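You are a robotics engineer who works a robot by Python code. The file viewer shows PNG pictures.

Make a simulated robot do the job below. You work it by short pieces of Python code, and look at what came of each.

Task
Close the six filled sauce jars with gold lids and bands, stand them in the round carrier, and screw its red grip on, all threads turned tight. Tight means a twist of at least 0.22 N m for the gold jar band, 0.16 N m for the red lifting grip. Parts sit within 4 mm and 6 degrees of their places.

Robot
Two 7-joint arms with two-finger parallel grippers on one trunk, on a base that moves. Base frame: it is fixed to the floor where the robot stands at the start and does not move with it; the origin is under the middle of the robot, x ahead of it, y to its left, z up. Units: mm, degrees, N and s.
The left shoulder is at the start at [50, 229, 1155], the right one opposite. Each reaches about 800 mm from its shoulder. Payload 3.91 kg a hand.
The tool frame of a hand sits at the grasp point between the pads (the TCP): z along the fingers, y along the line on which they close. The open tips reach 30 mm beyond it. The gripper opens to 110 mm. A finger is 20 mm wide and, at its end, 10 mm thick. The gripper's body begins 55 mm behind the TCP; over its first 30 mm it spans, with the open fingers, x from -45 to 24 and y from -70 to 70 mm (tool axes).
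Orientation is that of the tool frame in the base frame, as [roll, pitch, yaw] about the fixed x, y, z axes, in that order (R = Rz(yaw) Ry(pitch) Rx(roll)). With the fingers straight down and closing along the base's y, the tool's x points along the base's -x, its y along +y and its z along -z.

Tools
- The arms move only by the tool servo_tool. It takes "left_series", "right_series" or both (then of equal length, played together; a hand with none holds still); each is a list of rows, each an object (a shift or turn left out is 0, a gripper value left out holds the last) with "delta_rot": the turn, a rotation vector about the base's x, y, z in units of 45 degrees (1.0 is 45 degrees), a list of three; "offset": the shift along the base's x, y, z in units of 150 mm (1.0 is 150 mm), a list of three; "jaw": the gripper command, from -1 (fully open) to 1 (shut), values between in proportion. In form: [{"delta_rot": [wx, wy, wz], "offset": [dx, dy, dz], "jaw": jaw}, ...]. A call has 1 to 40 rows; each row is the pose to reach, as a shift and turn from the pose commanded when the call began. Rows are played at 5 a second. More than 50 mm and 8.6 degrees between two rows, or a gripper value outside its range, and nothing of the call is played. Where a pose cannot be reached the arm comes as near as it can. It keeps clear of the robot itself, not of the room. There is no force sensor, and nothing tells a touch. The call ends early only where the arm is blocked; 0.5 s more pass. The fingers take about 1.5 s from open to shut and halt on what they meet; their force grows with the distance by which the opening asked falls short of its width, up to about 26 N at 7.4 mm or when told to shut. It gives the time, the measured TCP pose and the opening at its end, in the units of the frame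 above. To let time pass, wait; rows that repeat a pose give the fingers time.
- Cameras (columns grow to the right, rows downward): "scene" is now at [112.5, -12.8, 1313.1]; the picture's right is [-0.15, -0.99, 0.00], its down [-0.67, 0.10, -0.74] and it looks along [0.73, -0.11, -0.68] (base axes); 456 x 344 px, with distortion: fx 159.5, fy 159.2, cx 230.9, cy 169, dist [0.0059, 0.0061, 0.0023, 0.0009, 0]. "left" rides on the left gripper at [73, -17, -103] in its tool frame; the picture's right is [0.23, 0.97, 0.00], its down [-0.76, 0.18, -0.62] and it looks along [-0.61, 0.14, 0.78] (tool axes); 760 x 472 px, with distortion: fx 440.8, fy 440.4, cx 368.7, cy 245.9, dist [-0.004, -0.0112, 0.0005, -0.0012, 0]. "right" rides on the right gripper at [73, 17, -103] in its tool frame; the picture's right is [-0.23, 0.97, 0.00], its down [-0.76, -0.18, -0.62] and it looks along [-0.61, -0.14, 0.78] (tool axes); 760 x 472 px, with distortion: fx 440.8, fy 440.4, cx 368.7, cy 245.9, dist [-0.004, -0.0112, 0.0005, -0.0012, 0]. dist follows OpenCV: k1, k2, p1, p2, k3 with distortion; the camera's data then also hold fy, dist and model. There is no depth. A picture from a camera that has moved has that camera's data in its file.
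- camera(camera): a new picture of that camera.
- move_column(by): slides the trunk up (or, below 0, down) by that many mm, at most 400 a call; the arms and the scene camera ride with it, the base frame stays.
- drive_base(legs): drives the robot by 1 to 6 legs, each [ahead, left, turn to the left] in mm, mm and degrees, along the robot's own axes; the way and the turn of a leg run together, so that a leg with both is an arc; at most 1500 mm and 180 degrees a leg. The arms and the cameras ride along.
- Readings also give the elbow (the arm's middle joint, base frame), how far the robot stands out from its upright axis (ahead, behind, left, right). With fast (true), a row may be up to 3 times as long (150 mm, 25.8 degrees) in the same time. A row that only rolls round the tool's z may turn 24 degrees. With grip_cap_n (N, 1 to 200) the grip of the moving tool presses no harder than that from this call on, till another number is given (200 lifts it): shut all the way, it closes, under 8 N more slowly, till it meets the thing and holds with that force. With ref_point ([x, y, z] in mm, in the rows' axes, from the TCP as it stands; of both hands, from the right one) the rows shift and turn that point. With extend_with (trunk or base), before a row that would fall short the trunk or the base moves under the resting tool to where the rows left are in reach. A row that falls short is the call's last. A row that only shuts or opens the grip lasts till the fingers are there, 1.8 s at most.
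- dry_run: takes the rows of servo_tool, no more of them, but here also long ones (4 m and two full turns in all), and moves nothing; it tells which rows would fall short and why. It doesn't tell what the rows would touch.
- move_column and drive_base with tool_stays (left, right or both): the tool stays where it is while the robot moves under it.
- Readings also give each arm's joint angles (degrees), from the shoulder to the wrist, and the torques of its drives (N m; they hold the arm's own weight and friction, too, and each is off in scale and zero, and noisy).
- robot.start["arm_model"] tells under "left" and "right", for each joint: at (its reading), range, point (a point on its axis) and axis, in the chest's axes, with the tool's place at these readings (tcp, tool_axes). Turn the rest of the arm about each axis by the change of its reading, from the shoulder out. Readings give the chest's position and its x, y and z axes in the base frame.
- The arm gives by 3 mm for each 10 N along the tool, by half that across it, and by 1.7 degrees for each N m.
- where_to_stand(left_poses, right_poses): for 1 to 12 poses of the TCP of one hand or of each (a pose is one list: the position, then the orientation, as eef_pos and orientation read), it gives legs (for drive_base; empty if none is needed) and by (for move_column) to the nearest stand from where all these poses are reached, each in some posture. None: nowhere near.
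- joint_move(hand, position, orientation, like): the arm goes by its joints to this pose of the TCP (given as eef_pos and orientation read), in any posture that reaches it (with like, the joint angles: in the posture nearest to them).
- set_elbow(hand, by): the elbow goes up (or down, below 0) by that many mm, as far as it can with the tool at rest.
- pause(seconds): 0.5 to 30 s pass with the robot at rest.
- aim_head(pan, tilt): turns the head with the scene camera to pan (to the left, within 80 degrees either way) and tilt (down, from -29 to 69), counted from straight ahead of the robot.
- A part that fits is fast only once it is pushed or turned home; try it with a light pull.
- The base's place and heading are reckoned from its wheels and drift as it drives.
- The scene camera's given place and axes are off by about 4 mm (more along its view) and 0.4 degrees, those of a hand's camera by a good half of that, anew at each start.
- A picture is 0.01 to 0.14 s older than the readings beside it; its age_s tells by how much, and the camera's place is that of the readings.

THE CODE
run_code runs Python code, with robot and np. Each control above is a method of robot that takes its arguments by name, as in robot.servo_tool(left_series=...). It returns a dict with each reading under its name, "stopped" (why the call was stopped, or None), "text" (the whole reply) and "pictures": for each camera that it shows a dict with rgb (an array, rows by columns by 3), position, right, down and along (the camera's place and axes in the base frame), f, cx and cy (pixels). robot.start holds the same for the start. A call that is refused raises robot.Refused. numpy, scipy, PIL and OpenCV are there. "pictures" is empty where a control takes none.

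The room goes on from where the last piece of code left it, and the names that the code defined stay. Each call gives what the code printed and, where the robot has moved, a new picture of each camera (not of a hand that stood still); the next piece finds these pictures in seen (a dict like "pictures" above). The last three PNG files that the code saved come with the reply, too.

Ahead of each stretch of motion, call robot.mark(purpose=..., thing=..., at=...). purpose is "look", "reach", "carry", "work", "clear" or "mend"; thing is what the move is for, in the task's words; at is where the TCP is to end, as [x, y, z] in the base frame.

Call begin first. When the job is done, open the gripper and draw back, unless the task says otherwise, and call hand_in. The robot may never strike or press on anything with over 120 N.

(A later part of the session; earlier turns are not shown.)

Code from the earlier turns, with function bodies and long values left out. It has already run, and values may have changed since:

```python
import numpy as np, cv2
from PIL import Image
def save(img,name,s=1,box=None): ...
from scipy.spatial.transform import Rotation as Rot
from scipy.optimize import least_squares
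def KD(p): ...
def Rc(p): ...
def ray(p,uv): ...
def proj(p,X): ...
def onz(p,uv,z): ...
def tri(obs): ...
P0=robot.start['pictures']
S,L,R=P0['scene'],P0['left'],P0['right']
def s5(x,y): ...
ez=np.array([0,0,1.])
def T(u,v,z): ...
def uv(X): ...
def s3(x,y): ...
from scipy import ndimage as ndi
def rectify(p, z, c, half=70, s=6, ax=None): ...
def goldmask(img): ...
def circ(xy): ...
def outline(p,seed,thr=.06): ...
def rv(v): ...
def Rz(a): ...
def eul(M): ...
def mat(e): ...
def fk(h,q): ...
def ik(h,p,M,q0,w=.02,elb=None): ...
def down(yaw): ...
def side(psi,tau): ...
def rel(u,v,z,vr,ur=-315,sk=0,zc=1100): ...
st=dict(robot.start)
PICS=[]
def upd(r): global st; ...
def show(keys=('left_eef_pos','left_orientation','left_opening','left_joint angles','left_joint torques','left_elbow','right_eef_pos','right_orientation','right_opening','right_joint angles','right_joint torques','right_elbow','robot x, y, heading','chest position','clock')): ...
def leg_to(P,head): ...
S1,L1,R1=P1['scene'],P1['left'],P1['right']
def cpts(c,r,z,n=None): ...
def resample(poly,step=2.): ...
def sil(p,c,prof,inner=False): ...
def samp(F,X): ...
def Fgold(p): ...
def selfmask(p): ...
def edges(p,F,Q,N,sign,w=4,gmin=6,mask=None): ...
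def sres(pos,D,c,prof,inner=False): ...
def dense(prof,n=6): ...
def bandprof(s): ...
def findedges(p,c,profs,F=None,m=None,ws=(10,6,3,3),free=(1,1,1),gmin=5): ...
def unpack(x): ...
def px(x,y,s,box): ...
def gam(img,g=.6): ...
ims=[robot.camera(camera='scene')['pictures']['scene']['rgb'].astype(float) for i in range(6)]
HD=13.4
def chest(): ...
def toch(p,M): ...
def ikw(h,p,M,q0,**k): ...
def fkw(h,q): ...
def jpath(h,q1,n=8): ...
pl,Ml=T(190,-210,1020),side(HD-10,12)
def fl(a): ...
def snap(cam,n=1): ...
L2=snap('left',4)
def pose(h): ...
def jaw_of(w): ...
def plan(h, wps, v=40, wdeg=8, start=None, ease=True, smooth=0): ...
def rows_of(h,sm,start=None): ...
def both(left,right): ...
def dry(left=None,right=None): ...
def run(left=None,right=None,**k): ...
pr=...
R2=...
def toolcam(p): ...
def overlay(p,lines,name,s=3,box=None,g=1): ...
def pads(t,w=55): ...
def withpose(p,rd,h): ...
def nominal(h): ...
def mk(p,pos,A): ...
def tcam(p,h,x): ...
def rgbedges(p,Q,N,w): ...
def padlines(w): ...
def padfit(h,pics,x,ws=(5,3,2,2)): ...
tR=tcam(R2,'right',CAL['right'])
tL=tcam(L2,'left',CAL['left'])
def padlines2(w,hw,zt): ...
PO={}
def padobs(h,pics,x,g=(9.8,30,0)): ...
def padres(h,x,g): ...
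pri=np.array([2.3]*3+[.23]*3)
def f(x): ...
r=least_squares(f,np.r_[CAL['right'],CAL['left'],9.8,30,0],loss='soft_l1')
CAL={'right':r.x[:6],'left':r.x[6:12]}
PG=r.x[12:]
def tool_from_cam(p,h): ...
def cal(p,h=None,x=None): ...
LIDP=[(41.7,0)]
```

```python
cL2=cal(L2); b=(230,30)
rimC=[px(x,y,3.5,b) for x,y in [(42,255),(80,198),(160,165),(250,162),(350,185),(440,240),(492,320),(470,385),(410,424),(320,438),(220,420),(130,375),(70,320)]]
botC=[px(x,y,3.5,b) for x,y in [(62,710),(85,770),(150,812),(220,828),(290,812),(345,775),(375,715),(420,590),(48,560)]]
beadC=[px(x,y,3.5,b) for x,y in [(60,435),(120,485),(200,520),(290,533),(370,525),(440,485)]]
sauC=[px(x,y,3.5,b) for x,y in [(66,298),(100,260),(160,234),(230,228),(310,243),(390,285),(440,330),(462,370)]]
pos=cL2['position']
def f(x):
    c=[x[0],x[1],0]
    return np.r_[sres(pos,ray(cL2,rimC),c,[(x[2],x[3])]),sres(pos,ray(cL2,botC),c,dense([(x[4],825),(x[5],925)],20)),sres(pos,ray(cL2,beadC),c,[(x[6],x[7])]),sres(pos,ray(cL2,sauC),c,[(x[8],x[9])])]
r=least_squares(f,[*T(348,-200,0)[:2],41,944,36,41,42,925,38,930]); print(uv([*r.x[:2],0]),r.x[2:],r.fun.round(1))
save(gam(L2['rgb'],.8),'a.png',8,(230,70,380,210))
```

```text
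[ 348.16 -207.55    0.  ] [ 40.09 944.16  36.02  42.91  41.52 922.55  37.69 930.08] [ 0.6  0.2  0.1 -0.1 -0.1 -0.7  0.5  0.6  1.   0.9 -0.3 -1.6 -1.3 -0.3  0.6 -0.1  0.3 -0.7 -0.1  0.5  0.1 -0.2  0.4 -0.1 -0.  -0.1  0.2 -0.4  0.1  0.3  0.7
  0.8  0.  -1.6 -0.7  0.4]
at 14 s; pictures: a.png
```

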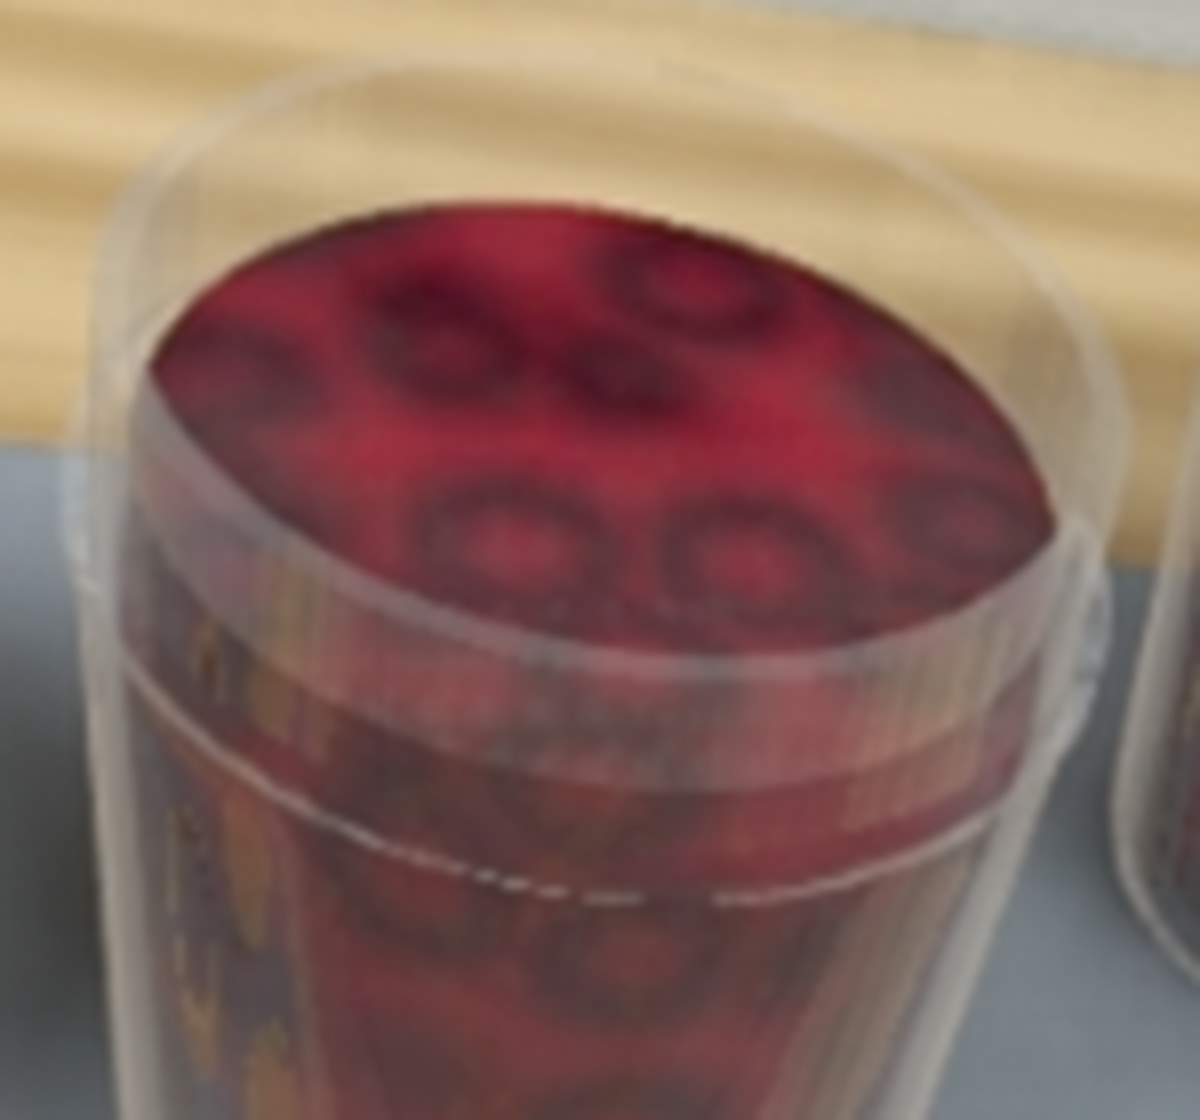

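```python
lid=T(91.4,-434,848); Ml5=down(HD+235)
robot.mark(purpose='reach',thing='first gold lid',at=fl(lid+ez*25))
sm=plan('right',[(lid+ez*110+T(-10,-15,0)-T(0,0,0),Ml5,104),(lid+ez*70,Ml5,104,25)],smooth=1); dry(right=sm); run(right=sm)
R3=snap('right',4); p=cal(R3); print(p['tcp_c']-sm[-1][0])
c,Ds,res=findedges(p,lid,[(LIDP,0)]); print(uv(c),len(res),np.median(np.abs(res)))
overlay(p,[(sil(p,c,LIDP),(0,255,0))],'a.png',2)
```

```text
every row is in reach
right at [  90.6 -433.   917.8] err [-1.   0.8 -0.2] [0.2 0.  0. ] open 103.9 q [94.7, 14.6, -91.7, 98.3, -85.6, 88.3, -151.5] tq [14.33, 0.73, 5.72, -0.17, -0.05, -0.07, 0.03] elb [  34. -730. 1112.]
[-1.71 -0.07 -0.32]
[  91.88 -431.16  847.82] 314 0.07419088044418842
at 17 s; pictures: scene, right, a.png
```

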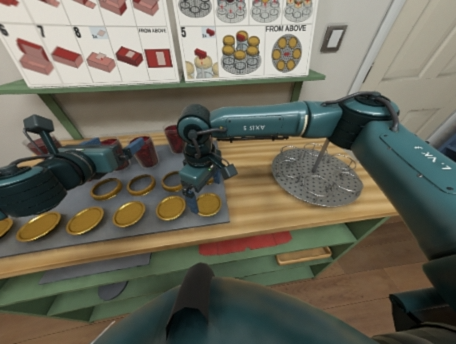

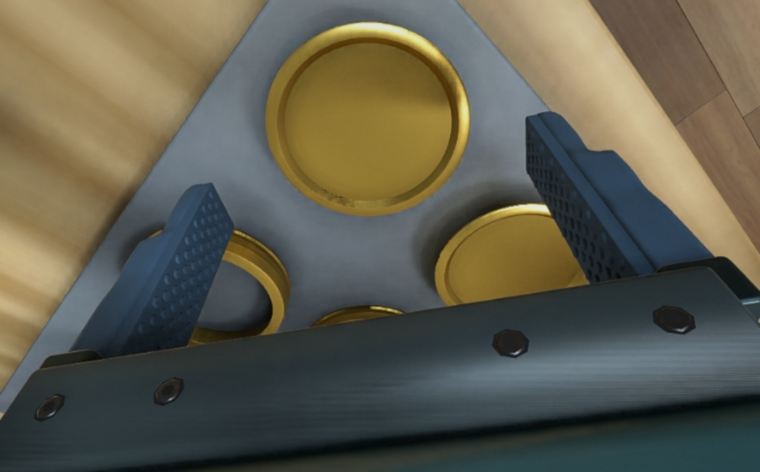

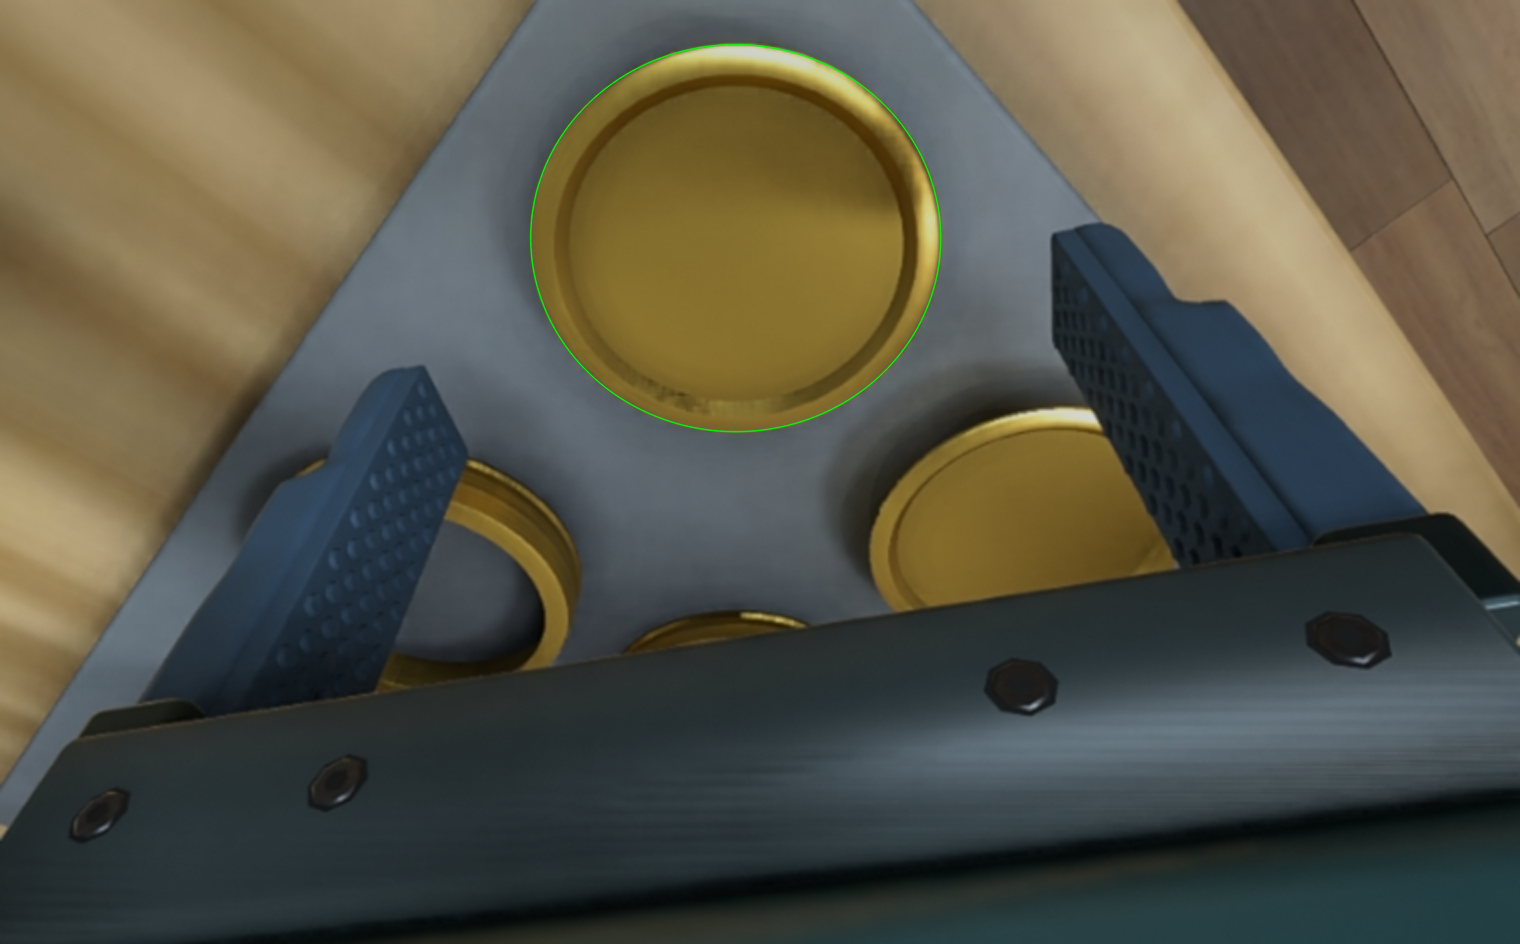

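```python
def pose(h):
    return tool_from_cam(robot.camera(camera=h)['pictures'][h],h)
ob=[(p,findedges(p,lid,[(LIDP,0)])[1][0]) for p in (cal(R2),cal(R3))]
r=least_squares(lambda x:np.concatenate([sres(p['position'],D,x[:3],[(x[3],0)]) for p,D in ob]),[*lid,41.7],loss='cauchy',f_scale=.3); print(uv(r.x[:3]),r.x[3],np.median(np.abs(r.fun)))
p=cal(R3)
for rr in (41,41.7,42.5,43): print(rr,uv(findedges(p,lid,[([(rr,0)],0)])[0]),uv(findedges(cal(R2),lid,[([(rr,0)],0)])[0]))
```

```text
[  94.56 -428.74  840.05] 43.57010806407064 0.12749623064819104
41 [  90.91 -432.05  850.67] [  88.95 -436.59  853.33]
41.7 [  91.88 -431.16  847.82] [  91.35 -434.06  848.26]
42.5 [  93.   -430.13  844.57] [  94.09 -431.18  842.46]
43 [  93.69 -429.49  842.54] [  95.81 -429.37  838.83]
at 17 s; pictures: none, as the robot has not moved
```

```python
VW={'L':(L,'left',0),'R':(R,'right',0),'L1':(L1,'left',1),'R1':(R1,'right',1),'R2':(R2,'right',1),'R3':(R3,'right',1)}
lidsU=[(92,140),(92,26),(92,-88),(92,-202),(92,-316),(92,-428)]; bandsU=[(215,103),(212,-90),(212,-203),(212,-316),(228,-426)]
OL=[('L','l',0),('L','l',1),('L','l',2),('L','l',3),('L','l',4),('R','l',5),('R','l',4),('R','l',3),('R','l',2),('L1','l',4),('L1','l',3),('R2','l',5),('R2','l',4),('R3','l',5),('R3','l',4),
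 ('L','b',1),('L','b',2),('R','b',3),('R','b',4),('L1','b',4),('L1','b',3),('L1','b',2),('R1','b',3),('R3','b',4)]
shape=np.array([45.3,44.5,18.5,37.5,44.])
def Fgold(p):
    f=p['rgb'].astype(float); return ndi.gaussian_filter((f[...,0]+f[...,1])/2-f[...,2],.4)
OB=[]; ov={k:[] for k in VW}
for k,t,i in OL:
    p=cal(VW[k][0],VW[k][1]); off=np.array([2,-4])*VW[k][2]
    if t=='l': profs=[([(42.5,0)],0)]; c=T(*(lidsU[i]+off),844)
    else: profs=list(zip(bandprof(shape),(0,1))); c=T(*(bandsU[i]+off),821)
    c,Ds,res=findedges(p,c,profs,ws=(14,8,4,3,3),free=(1,1,0)); Dc=[D@Rc(p).T for D in Ds]
    print(k,t,i,uv(c),len(res),np.median(np.abs(res)).round(2)); OB.append((k,t,i,Dc))
    for D in Ds: ov[k].append(proj(p,p['position']+100*D))
ims=[]
for k in ('L1','R2','R3','R1'):
    im=VW[k][0]['rgb'].copy()
    for q in ov[k]:
        for x,y in q: im[int(round(y)),int(round(x))]=(255,0,0)
    ims.append(im)
Image.fromarray(np.vstack([np.hstack(ims[:2]),np.hstack(ims[2:])])).save('a.png')
```

```text
L l 0 [ 98.49 137.77 844.  ] 146 0.22
L l 1 [ 97.71  25.09 844.  ] 144 0.22
L l 2 [ 94.66 -86.87 844.  ] 145 0.21
L l 3 [  96.34 -200.77  844.  ] 145 0.24
L l 4 [  97.57 -317.58  844.  ] 68 0.11
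R l 5 [  91.85 -426.41  844.  ] 99 0.4
R l 4 [  97.4  -316.35  844.  ] 84 0.16
R l 3 [  97.13 -200.32  844.  ] 59 0.19
R l 2 [ 95.03 -86.04 844.  ] 84 0.25
L1 l 4 [  99.51 -320.84  844.  ] 99 0.09
L1 l 3 [  98.83 -203.67  844.  ] 96 0.08
R2 l 5 [  93.44 -432.12  844.  ] 151 0.25
R2 l 4 [  98.72 -321.96  844.  ] 59 0.14
R3 l 5 [  93.21 -429.97  844.  ] 313 0.1
R3 l 4 [  98.6  -319.31  844.  ] 100 0.13
L b 1 [220.4  -88.56 821.  ] 219 0.47
L b 2 [ 219.68 -202.48  821.  ] 219 0.47
R b 3 [ 220.24 -313.33  821.  ] 177 0.79
R b 4 [ 233.52 -424.91  821.  ] 101 0.33
L1 b 4 [ 233.81 -428.7   821.  ] 324 0.25
L1 b 3 [ 220.61 -316.39  821.  ] 285 0.23
L1 b 2 [ 221.58 -202.24  821.  ] 293 0.19
Traceback (most recent call last):
  File "code27", line 14, in <module>
    c,Ds,res=findedges(p,c,profs,ws=(14,8,4,3,3),free=(1,1,0)); Dc=[D@Rc(p).T for D in Ds]
             ~~~~~~~~~^^^^^^^^^^^^^^^^^^^^^^^^^^^^^^^^^^^^^^^^
  File "code13", line 9, in findedges
    Q,N=resample(sil(p,c,prof,inn)); E=edges(p,F,Q,N,1 if inn else -1,w,gmin,m); Ds.append(ray(p,E))
                                                                                           ~~~^^^^^
  File "code2", line 9, in ray
    K,D=KD(p); q=cv2.undistortPoints(np.array(uv,float).reshape(-1,1,2),K,D).reshape(-1,2)
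                 ~~~~~~~~~~~~~~~~~~~^^^^^^^^^^^^^^^^^^^^^^^^^^^^^^^^^^^^^^^^
cv2.error: OpenCV(4.12.0) /io/opencv/modules/calib3d/src/undistort.dispatch.cpp:347: error: (-215:Assertion failed) CV_IS_MAT(_src) && CV_IS_MAT(_dst) && (_src->rows == 1 || _src->cols == 1) && (_dst->rows == 1 || _dst->cols == 1) && _src->cols + _src->rows - 1 == _dst->rows + _dst->cols - 1 && (CV_MAT_TYPE(_src->type) == CV_32FC2 || CV_MAT_TYPE(_src->type) == CV_64FC2) && (CV_MAT_TYPE(_dst->type) == CV_32FC2 || CV_MAT_TYPE(_dst->type) == CV_64FC2) in function 'cvUndistortPointsInternal'
at 17 s; pictures: none, as the robot has not moved
```

```python
_ray=ray
def ray(p,uv_):
    if len(uv_)==0: return np.zeros((0,3))
    return _ray(p,uv_)
def bandprof(s): return dense([(s[0],1),(s[1],s[2]-1.5)],3),[(s[3],s[2]),(s[4],0)]
keys=list(VW)
def un(x):
    d={};i=0
    for n,k in [('cr',6),('cl',6),('pg',3),('od',3),('sh',5),('lr',1),('zl',1),('zb',1),('L',12),('B',10),('pn',6*len(keys))]: d[n]=x[i:i+k]; i+=k
    return d
x0=np.r_[CAL['right'],CAL['left'],PG,0,0,0,shape,42.5,844,821,np.array([T(*q,0)[:2] for q in lidsU]).ravel(),np.array([T(*q,0)[:2] for q in bandsU]).ravel(),np.zeros(6*len(keys))]
def f(x):
    d=un(x); cam={}
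    for j,k in enumerate(keys):
        p,h,s=VW[k]; q=cal(p,h,d['cr'] if h=='right' else d['cl']); n=d['pn'][6*j:6*j+6]; pos=q['position']+n[:3]; A=Rc(q)@rv(np.radians(n[3:])).T
        if s==0: M=Rz(d['od'][2]); pos=M@pos+[d['od'][0],d['od'][1],0]; A=A@M.T
        cam[k]=(pos,A)
    out=[]
    for k,t,i,Dc in OB:
        pos,A=cam[k]
        if t=='b':
            for D,prof,inn in zip(Dc,bandprof(d['sh']),(0,1)): out.append(sres(pos,D[::3]@A,[*d['B'][2*i:2*i+2],d['zb'][0]],prof,inn)/.3/2)
        else: out.append(sres(pos,Dc[0][::3]@A,[*d['L'][2*i:2*i+2],d['zl'][0]],dense([(d['lr'][0],-.7),(d['lr'][0],.7)],2))/.15/2)
    return np.r_[np.concatenate(out),padres('right',d['cr'],d['pg']),padres('left',d['cl'],d['pg']),d['cr']/pri,d['cl']/pri,(d['pg']-[9.8,30,0])/[.5,.7,.3],d['pn']/np.tile([.5]*3+[.08]*3,len(keys)),.003*(x-x0)]
r=least_squares(f,x0,loss='soft_l1',max_nfev=25); d=un(r.x); sd=un(np.sqrt(np.diag(np.linalg.inv(r.jac.T@r.jac))))
for k in d: print(k,d[k],'\n   sd',sd[k])
print([uv([*q,0])[:2].round(1).tolist() for q in d['L'].reshape(-1,2)],[uv([*q,0])[:2].round(1).tolist() for q in d['B'].reshape(-1,2)])
```

```text
cr [-0.59 -0.37  2.7   0.1  -0.09 -0.63] 
   sd [0.45 0.35 1.   0.08 0.1  0.12]
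cl [-0.9   1.04 -2.17 -0.12  0.07 -0.1 ] 
   sd [0.48 0.33 1.02 0.07 0.13 0.11]
pg [ 9.62 30.15  0.14] 
   sd [0.06 0.7  0.31]
od [-0.42 -0.22 -0.43] 
   sd [3.14 4.62 0.46]
sh [44.55 43.64 18.6  36.84 45.03] 
   sd [0.19 0.18 0.26 0.15 0.27]
lr [42.08] 
   sd [0.14]
zl [842.5] 
   sd [1.61]
zb [822.29] 
   sd [1.68]
L [ 501.56  262.38  527.66  151.66  551.94   41.51  579.69  -69.08  608.26 -181.89  630.54 -290.16] 
   sd [4.94 2.22 4.08 1.83 3.22 1.47 2.41 1.16 1.61 0.93 0.99 0.75]
B [ 628.86  255.7   670.98   68.03  697.04  -41.44  723.82 -151.66  763.49 -256.37] 
   sd [333.33 333.33   3.44   1.78   2.65   1.59   1.87   1.45   1.32   1.54]
pn [-0.41 -0.26  0.79  0.18  0.43  0.59  0.01  0.05  0.13 -0.11 -0.1   0.35 -0.1   0.42 -0.1  -0.03  0.7   0.56 -0.   -0.    0.   -0.    0.    0.   -0.05  0.02
  0.04  0.12 -0.06  0.89 -0.06  0.49 -0.65 -0.    0.58  1.03] 
   sd [0.72 0.58 0.61 0.09 0.17 0.29 0.49 0.49 0.47 0.09 0.11 0.25 0.48 0.59 0.43 0.07 0.17 0.48 0.5  0.5  0.5  0.08 0.08 0.08 0.49 0.46 0.46 0.11 0.1  0.4  0.47
 0.54 0.71 0.07 0.2  0.44]
[[92.7, 139.0], [92.4, 25.2], [90.5, -87.5], [91.9, -201.5], [93.5, -317.9], [90.1, -428.4]] [[215.0, 103.0], [212.5, -89.3], [212.5, -201.8], [213.0, -315.3], [227.3, -426.3]]
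at 17 s; pictures: none, as the robot has not moved
```

```python
def grip(h,w,cap=None,n=1):
    kw={h+'_series':[{'jaw':jaw_of(w)}]*n}
    if cap: kw['grip_cap_n']=cap
    r=upd(robot.servo_tool(**kw)); print(h,'opening',st[h+'_opening'],'tq',st[h+'_joint torques']); return r
def intool(p,h=None):
    # picture with its camera in a frame at the TCP: x = tool x, z up (for a hand pointing down)
    h=h or p['cam']; c=tcam(p,h,CAL[h]); Fm=np.diag([1,-1,-1.]); return mk(p,Fm@c['position'],Rc(c)@Fm)
tgt=T(92.6,-430.5,867.5)
run(right=plan('right',[(tgt,Ml5,104,14)]))
R4=snap('right',4); p=cal(R4); print(uv(p['tcp_c']))
for rr in (41.7,42.5): print(rr,uv(findedges(p,tgt-ez*22,[([(rr,0)],0)])[0]),findedges(intool(R4),[0,0,-22],[([(rr,0)],0)])[0])
grip('right',0,8)
R5=snap('right',4)
for rr in (41.7,42.5): print(rr,findedges(intool(R5),[0,0,-22],[([(rr,0)],0)])[0])
save(gam(R5['rgb'],.8),'a.png',3,(150,60,620,340))
```

```text
right at [  93.7 -428.4  867.5] err [ 0.6  2.3 -0. ] [-0.4 -0.1  0.2] open 103.9 q [90.1, 12.8, -95.7, 95.8, -90.5, 84.8, -152.0] tq [14.8, 0.79, 5.62, 0.1, -0.07, 0.06, 0.02] elb [  42. -722. 1084.]
[  93.73 -428.39  867.5 ]
41.7 [  90.58 -430.17  848.28] [  3.16  -1.73 -19.03]
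42.5 [  91.58 -429.27  845.98] [  1.83  -1.44 -21.32]
right opening 81.9 tq [14.44, 0.46, 5.83, -0.17, 0.01, 0.05, 0.0]
41.7 [  2.75   0.06 -18.93]
42.5 [  1.42   0.39 -21.22]
at 20 s; pictures: scene, right, a.png
```

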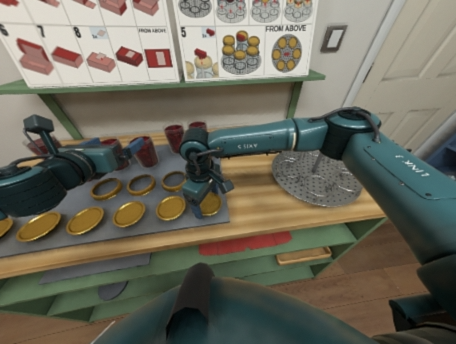

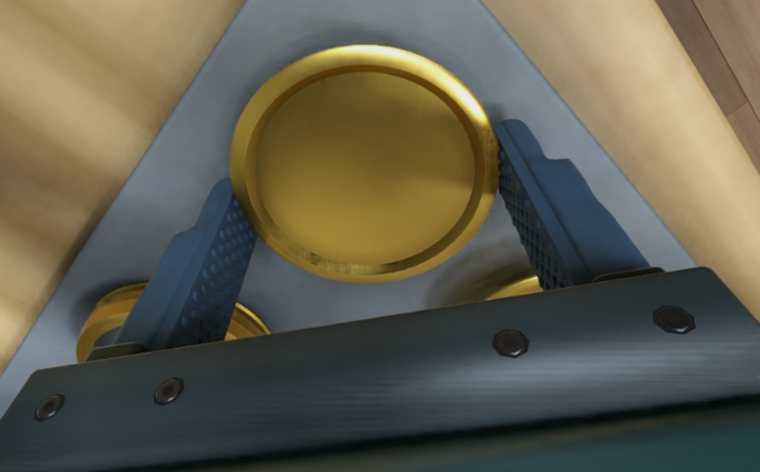

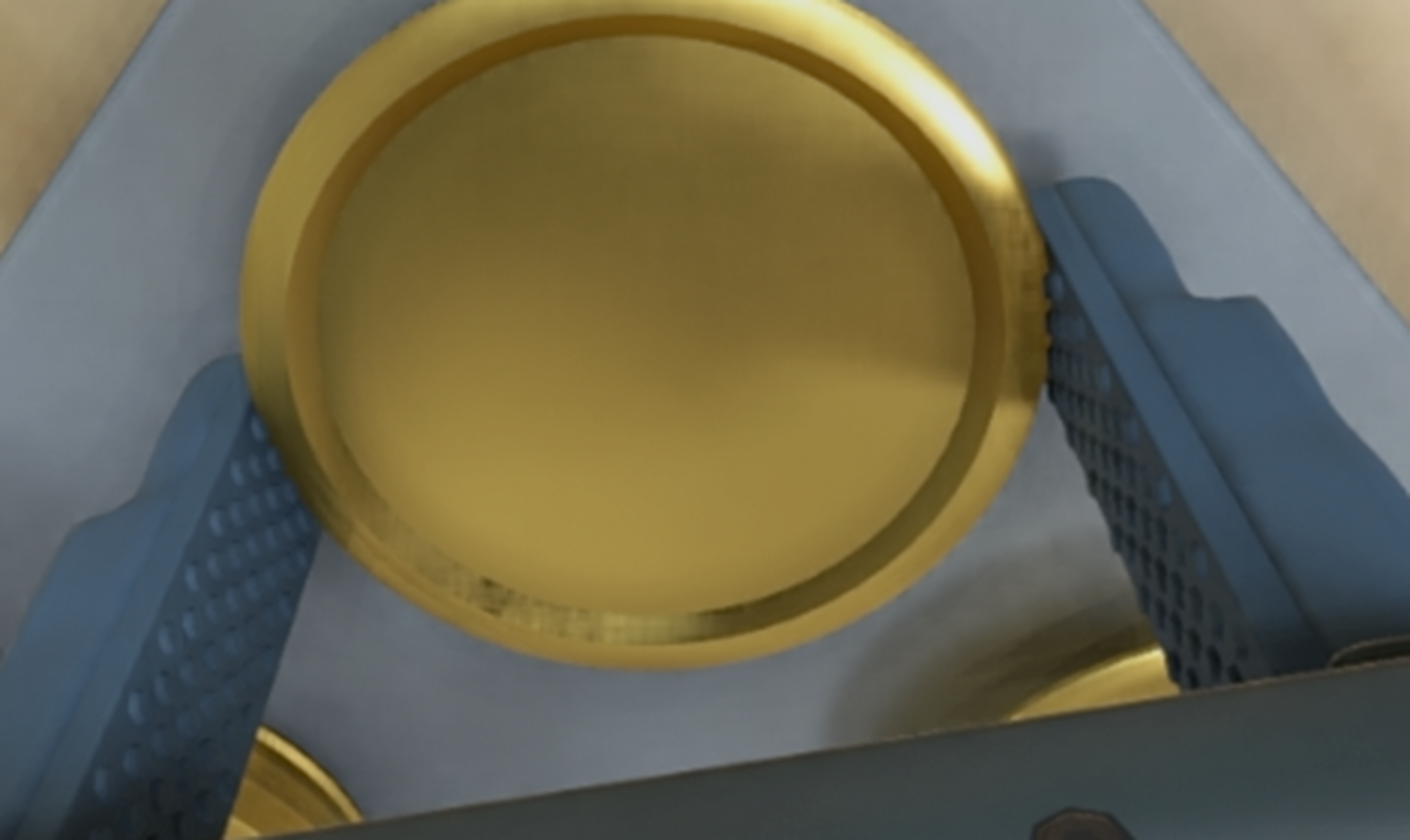

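```python
LIDP=[(41.5,0)]
for nm,P in (('R3',R3),('R4',R4),('R5',R5)):
    c=findedges(intool(P),[0,0,-70 if nm=='R3' else -19],[(LIDP,0)])[0]; ct=c*[1,-1,-1]; t,M=tool_from_cam(P,'right')
    print(nm,'tool',c,'| cam tcp',uv(t),eul(M),'read',uv(P['tcp']),eul(P['M']),'| lid cam',uv(t+M@ct),'lid read',uv(P['tcp']+P['M']@ct))
for i in range(3):
    r=robot.camera(camera='right'); print(r['pictures']['right']['position'],r.get('right_eef_pos'),r.get('right_joint torques'))
print(r['text'])
print('fk',uv(fkw('right',np.array(st['right_joint angles']))[0]))
```

```text
R3 tool [ -2.25   0.5  -69.54] | cam tcp [  89.72 -433.67  917.68] [ 179.86    0.64 -111.42] read [  90.64 -432.97  917.8 ] [ 179.9    0.2 -111.6] | lid cam [  91.72 -431.38  848.17] lid read [  92.38 -431.15  848.27]
R4 tool [  3.49  -1.81 -18.45] | cam tcp [  93.73 -428.39  867.5 ] [-179.76   -0.37 -111.42] read [  96.37 -428.78  866.1 ] [-179.7   -0.4 -111.7] | lid cam [  90.24 -430.37  849.06] lid read [  92.89 -430.76  847.66]
R5 tool [  3.09  -0.02 -18.35] | cam tcp [  93.72 -428.61  867.61] [-179.75   -0.37 -111.44] read [  96.42 -429.    866.1 ] [-179.7   -0.4 -111.7] | lid cam [  91.93 -431.27  849.28] lid read [  94.63 -431.67  847.77]
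[ 591.4 -350.5  971. ] None None
[ 591.4 -350.5  971. ] None None
[ 591.4 -350.5  971. ] None None
taken
fk [  95.2  -428.75  866.4 ]
at 20 s; pictures: none, as the robot has not moved
```

```python
def pose(h):
    t,M=tool_from_cam(robot.camera(camera=h)['pictures'][h],h); t2=np.array(st[h+'_eef_pos']); M2=mat(st[h+'_orientation'])
    return (t+t2)/2,Rot.from_matrix([M,M2]).mean().as_matrix()
robot.mark(purpose='reach',thing='first gold lid',at=fl(T(92,-431,874)))
grip('right',92)
p0,M0=pose('right'); tgt=p0+M0@np.array([3.,0,-7.3])
run(right=plan('right',[(tgt,Ml5,None,5)]))
grip('right',0,8)
R6=snap('right',2); print(findedges(intool(R6),[0,0,-26],[(LIDP,0)])[0])
hov=T(60,-640,1030)
robot.mark(purpose='carry',thing='first gold lid',at=fl(hov))
sm=plan('right',[(tgt+ez*50,None,None,20),(T(80,-500,1000),None,None),(hov,None,None)],smooth=1); run(right=sm)
R7=snap('right',4); print(findedges(intool(R7),[0,0,-26],[(LIDP,0)])[0])
```

```text
right opening 92.3 tq [14.44, 0.32, 5.74, -0.04, 0.03, 0.05, -0.02]
right at [  92.6 -430.5  874.5] err [-0.9  0.5  0.3] [-0.  -0.1  0.2] open 92.3 q [90.7, 13.4, -95.1, 97.0, -90.1, 85.1, -151.6] tq [14.62, 0.74, 5.8, -0.05, 0.07, 0.13, 0.01] elb [  38. -724. 1089.]
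right opening 82.2 tq [14.45, 0.4, 5.84, -0.07, 0.03, 0.04, -0.02]
[  1.14   0.06 -25.88]
right at [  61.  -642.8 1029. ] err [ 1.6 -2.5 -1. ] [ 0.1 -0.1  0. ] open 82.2 q [103.8, 52.0, -81.3, 116.9, -73.3, 103.2, -167.6] tq [11.75, -1.05, 5.04, -1.57, 0.09, 0.14, 0.04] elb [ -66. -904. 1146.]
[  1.     0.07 -26.09]
at 26 s; pictures: scene, right
```

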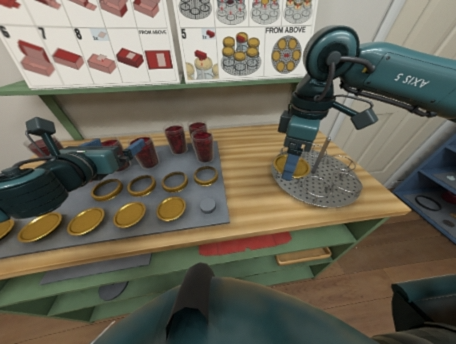

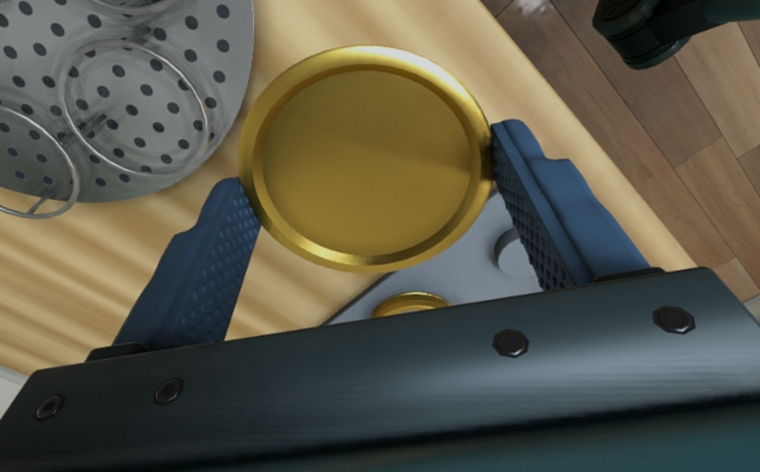

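```python
JP=dense([(35,1.5),(36.8,5),(42.3,98)],6)
def fitjar(p,bot,rim=(),sau=(),c0=None,z0=823.):
    pos=p['position']
    def f(x):
        c=[x[0],x[1],z0]; return np.r_[sres(pos,ray(p,bot),c,JP),sres(pos,ray(p,rim),c,[(40.3,121)]),sres(pos,ray(p,sau),c,[(37.7,107)])]
    r=least_squares(f,c0[:2],loss='soft_l1'); return np.r_[r.x,z0],r.fun
b=(230,30); P_=lambda L_:[px(x,y,3.5,b) for x,y in L_]
J={}
J['C'],e=fitjar(cL2,botC,rimC,sauC,T(348,-207,0)); print(e.round(1))
J['D'],e=fitjar(cL2,P_([(487,495),(510,560),(570,600),(640,615),(700,595),(760,500),(515,370)]),P_([(582,105),(610,65),(670,52),(760,68),(860,125),(905,180),(880,238),(800,247),(700,220),(620,165)]),P_([(600,125),(660,108),(740,120),(820,165),(875,225)]),T(422,-320,0)); print(e.round(1))
J['E'],e=fitjar(cL2,P_([(785,480),(810,545),(870,588),(930,602),(980,592)]),P_([(945,105),(1000,85),(1090,100),(1180,150),(1245,235),(1200,266),(1120,258),(1030,215),(960,155)]),P_([(955,142),(1010,138),(1090,162),(1160,210),(1198,258)]),T(435,-410,0)); print(e.round(1))
J['F'],e=fitjar(cL2,P_([(928,720),(945,770),(1000,825),(980,590),(1060,465),(1330,680)]),P_([(1160,320),(1220,302),(1310,325),(1420,395),(1490,490),(1440,545),(1340,530),(1240,470),(1165,390)]),P_([(1160,362),(1220,357),(1310,385),(1390,445),(1438,520)]),T(345,-435,0)); print(e.round(1))
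for k in J: print(k,uv(J[k]))
cR7=cal(R7); print('peg',uv(onz(cR7,(496,245),823)),uv(onz(cR7,(502,262),844)))
print(uv(np.r_[st['robot x, y, heading'][:2],0]))
overlay(cL2,[(sil(cL2,J[k],pr_),(0,255,0)) for k in J for pr_ in (JP,[(40.3,121)],[(37.7,107)])],'a.png',3.5,(230,30,670,290))
```

```text
[-0.7  1.2  0.5  0.9 -0.1 -0.1  0.2  0.6 -0.3  0.5  0.2  0.2  0.  -0.  -0.7  0.3  0.2  0.5  0.5 -0.7 -2.  -1.6  0.2  0.4  0.9  1.   0.2 -1.5 -0.7  0.4]
[-1.4  0.7  0.6  1.1  0.3 -0.7 -0.6 -0.5 -0.8 -0.4 -0.7 -2.8 -1.8 -1.1 -1.  -0.9 -1.9 -0.5  1.1  2.  -0.8 -0. ]
[-0.2  0.7  1.1  0.6  0.5  0.3 -0.7  0.4 -1.2  0.4 -0.8 -0.9 -2.7 -1.8 -0.1  0.5  0.5 -1.2 -0.3]
[ 0.6  1.1  1.   1.2 -0.5 -0.1 -0.3 -0.4 -1.8 -3.3 -0.6 -0.2  0.1 -2.  -1.7 -0.4  0.8  2.6  1.3  0.6]
C [ 348.09 -207.6   823.  ]
D [ 423.97 -319.29  823.  ]
E [ 437.21 -415.85  823.  ]
F [ 346.8  -435.73  823.  ]
peg [ 112.02 -442.01  823.  ] [ 112.86 -440.12  844.  ]
[-316.22 -442.85    0.  ]
at 26 s; pictures: a.png
```

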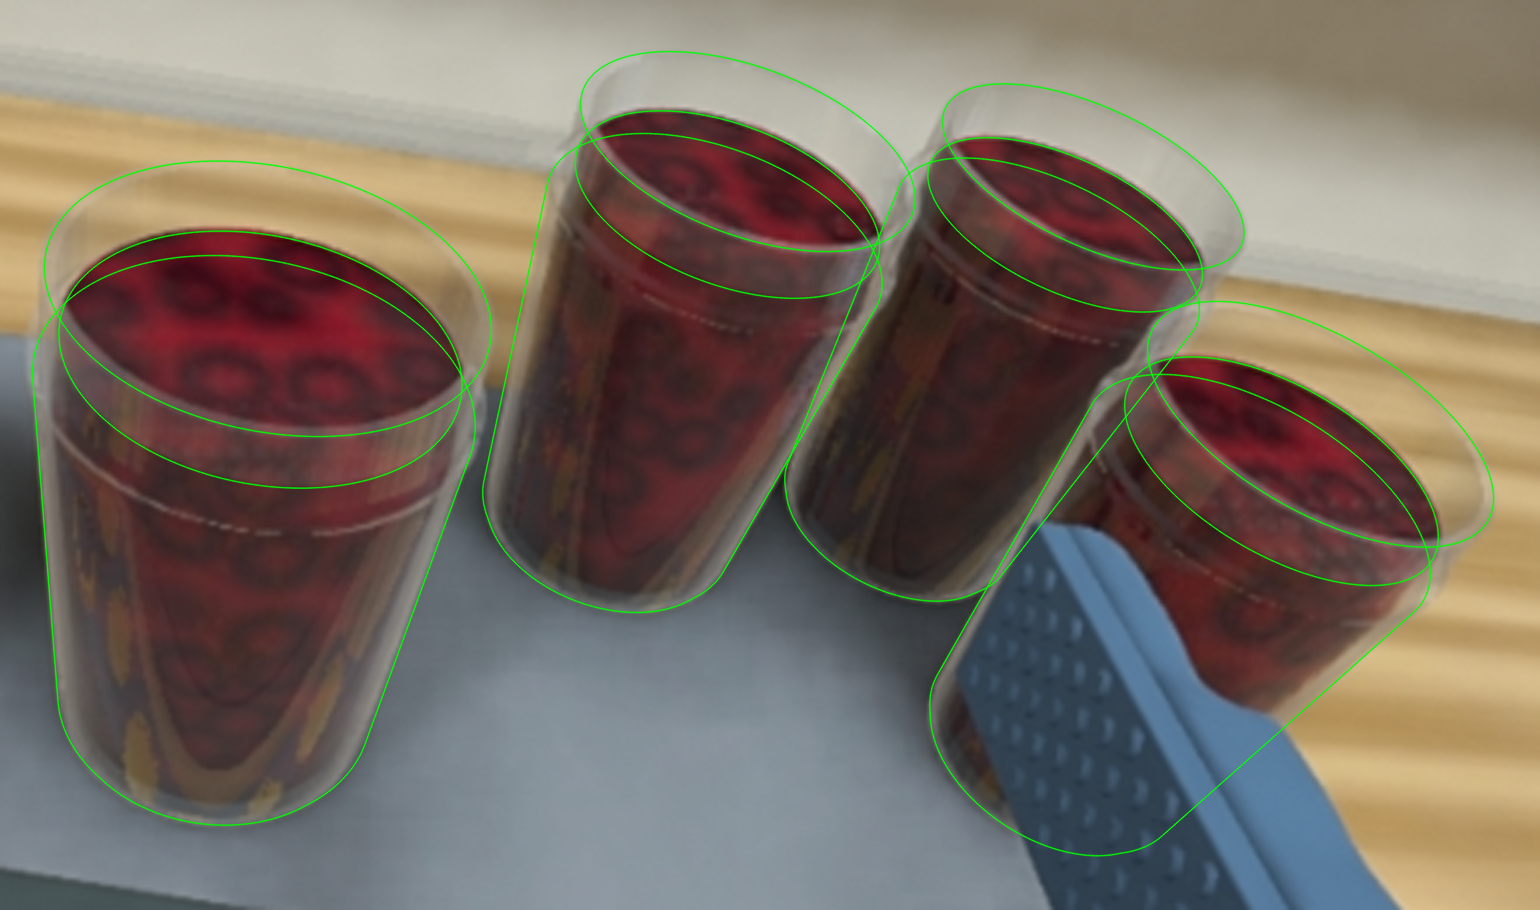

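```python
def dirv(psi): return np.array([np.cos(np.radians(HD+psi)),np.sin(np.radians(HD+psi)),0])
GA=10; GZ=65; TAU=12
def holdpose(c,psi): return np.array([c[0],c[1],c[2]+GZ])-GA*dirv(psi),side(HD+psi,TAU)
pF,MF=holdpose(J['F'],-5)
robot.mark(purpose='reach',thing='first sauce jar',at=fl(pF))
sl=plan('left',[(T(200,-390,990),None,None),(pF-95*dirv(-5)+ez*45,MF,None,30)],smooth=1.5)
sr=plan('right',[(T(150,-690,1110),down(HD+225),None,25)])
dry(sl,sr); run(sl,sr)
L3=snap('left',4); p=cal(L3)
overlay(p,[(sil(p,J[k],pr_),(0,255,0)) for k in 'F' for pr_ in (JP,[(40.3,121)],[(37.7,107)])],'a.png',2)
```

```text
right hand would fall short: row 5, 6, 7, 8, 9 (row 5: joint 6, 7 at its end (1 is at the shoulder); short by 11.0 mm and 1.0 degrees; another posture of the arm reaches the last pose; with extend_with the robot looks for a place from which the rows are in reach)
left at [ 197.7 -362.8  990.5] err [-58.1  51.7  57.5] [ 0.1  0.1 -4.8] open 110.1 q [78.9, 39.2, -91.1, 126.2, 0.4, -77.4, -91.3] tq [10.1, 1.65, 6.98, 2.81, -0.86, -0.08, -0.04] elb [ -20.  -31. 1041.]
right at [ 122.4 -676.  1088.7] err [-30.1   7.2 -21.3] [0.1 0.3 2.3] open 82.2 q [103.3, 46.8, -73.3, 97.1, -76.3, 114.6, -172.6] tq [13.42, -0.68, 4.79, -0.82, -0.09, -0.05, 0.01] elb [ -48. -885. 1148.]
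at 27 s; pictures: scene, right, left, a.png
```

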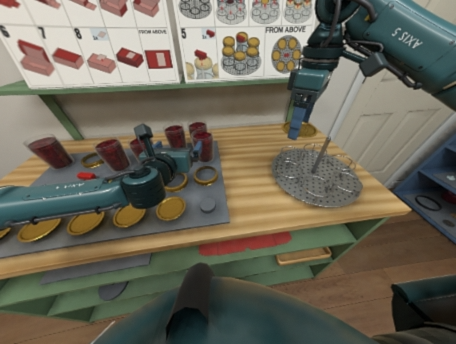

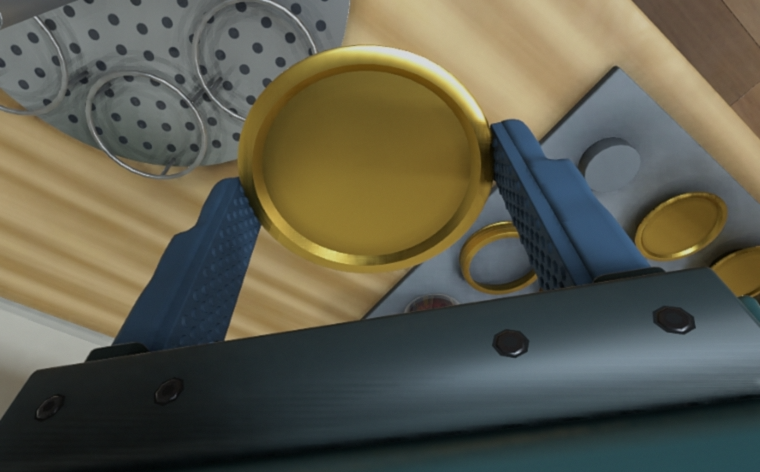

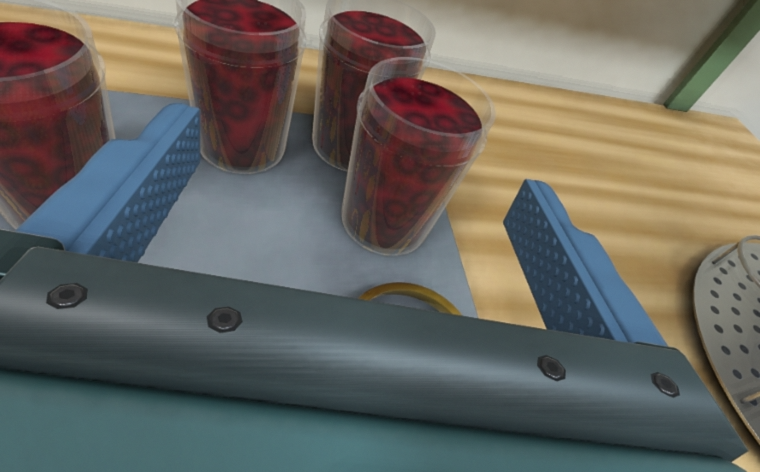

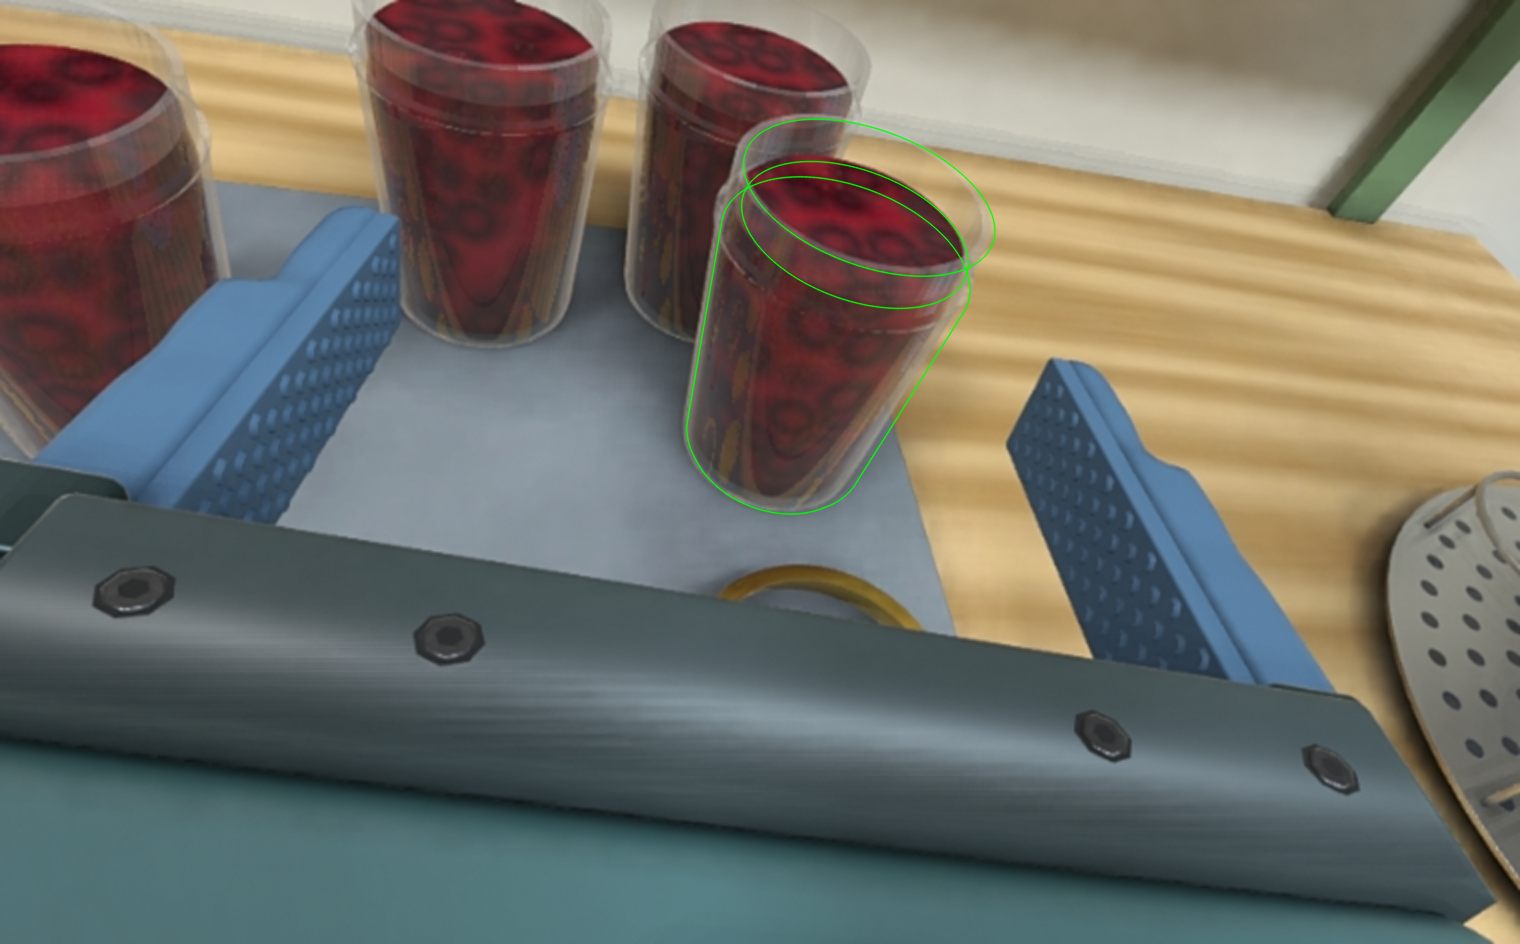

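```python
def go(left=None,right=None,**k):
    r=robot.dry_run(**both(left,right))
    if 'every row is in reach' not in r['text']: raise RuntimeError(r['text'])
    return run(left,right,**k)
def arc(c,r,z,p,near,half=75,n=60):
    a0=np.arctan2(*(p['position']-c)[1::-1])+(0 if near else np.pi); a=a0+np.radians(np.linspace(-half,half,n))
    X=np.c_[c[0]+r*np.cos(a),c[1]+r*np.sin(a),np.full(n,c[2]+z)]; Q=proj(p,X); d=np.gradient(Q,axis=0); N=np.c_[d[:,1],-d[:,0]]; N/=np.linalg.norm(N,axis=1)[:,None]
    s=np.sign(((proj(p,X+(X-[c[0],c[1],c[2]+z])*.01)-Q)*N).sum(1)); return Q,N*s[:,None]
def Fred(p):
    f=p['rgb'].astype(float); return ndi.gaussian_filter(f[...,1],.4)
def autojar(p,c,ws=(8,5,3,3),free=(1,1,0)):
    c=np.array(c,float); m=selfmask(p); G=Fred(p); fr=np.array(free,bool)
    for w in ws:
        Es=[(edges(p,G,*arc(c,37.7,107,p,False,70),1,w,5,m),[(37.7,107)]),(edges(p,G,*arc(c,38.3,121,p,True,70),1,w,4,m),[(38.3,121)])]
        Q,N=resample(sil(p,c,JP),3); top=proj(p,c+ez*85); ax=proj(p,c)-top; k=((Q-top)@ax)>0
        Es.append((edges(p,G,Q[k],N[k],-1,w,3,m),JP))
        Ds=[(ray(p,E),pr_) for E,pr_ in Es]
        def f(x): cc=c.copy(); cc[fr]=x; return np.concatenate([sres(p['position'],D,cc,pr_) for D,pr_ in Ds])
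        r=least_squares(f,c[fr],loss='cauchy',f_scale=.15*w); c[fr]=r.x
    return c,[(len(D),round(float(np.median(sres(p['position'],D,c,pr_))),2) if len(D) else None) for D,pr_ in Ds]
for k in 'FDE': c,e=autojar(p,J[k]); print(k,uv(c),e)
J['F']=(J['F']+autojar(p,J['F'])[0])/2
pF,MF=holdpose(J['F'],-5)
go(left=plan('left',[(pF-90*dirv(-5)+ez*35,MF,None,35),(pF-40*dirv(-5)+ez*5,MF,None,25),(pF,MF,None,15)],smooth=1))
L4=snap('left',3); p=cal(L4); c,e=autojar(p,J['F']); print(uv(c),e,p['M_c'].T@(c+ez*GZ-p['tcp_c']))
overlay(p,[(sil(p,c,pr_),(0,255,0)) for pr_ in (JP,[(40.3,121)],[(37.7,107)])],'a.png',2)
```

```text
F [ 348.83 -434.16  823.  ] [(60, 1.01), (60, 0.1), (83, 0.44)]
D [ 427.11 -318.02  823.  ] [(22, 1.0), (57, 0.01), (51, 0.53)]
E [ 441.35 -414.52  823.  ] [(60, 0.55), (53, 0.78), (44, 0.47)]
left at [ 341.4 -436.3  885.6] err [ 4.  -1.3 -2.4] [ 0.1 -0.3 -0.4] open 110.1 q [71.0, 14.1, -93.6, 78.3, -9.7, -59.8, -83.5] tq [14.88, 0.25, 7.35, 3.61, -0.7, -0.26, -0.02] elb [  21. -158.  989.]
[ 349.45 -437.15  823.  ] [(29, 0.65), (14, 0.59), (60, 0.05)] [3.97 0.09 7.38]
at 30 s; pictures: scene, left, a.png
```

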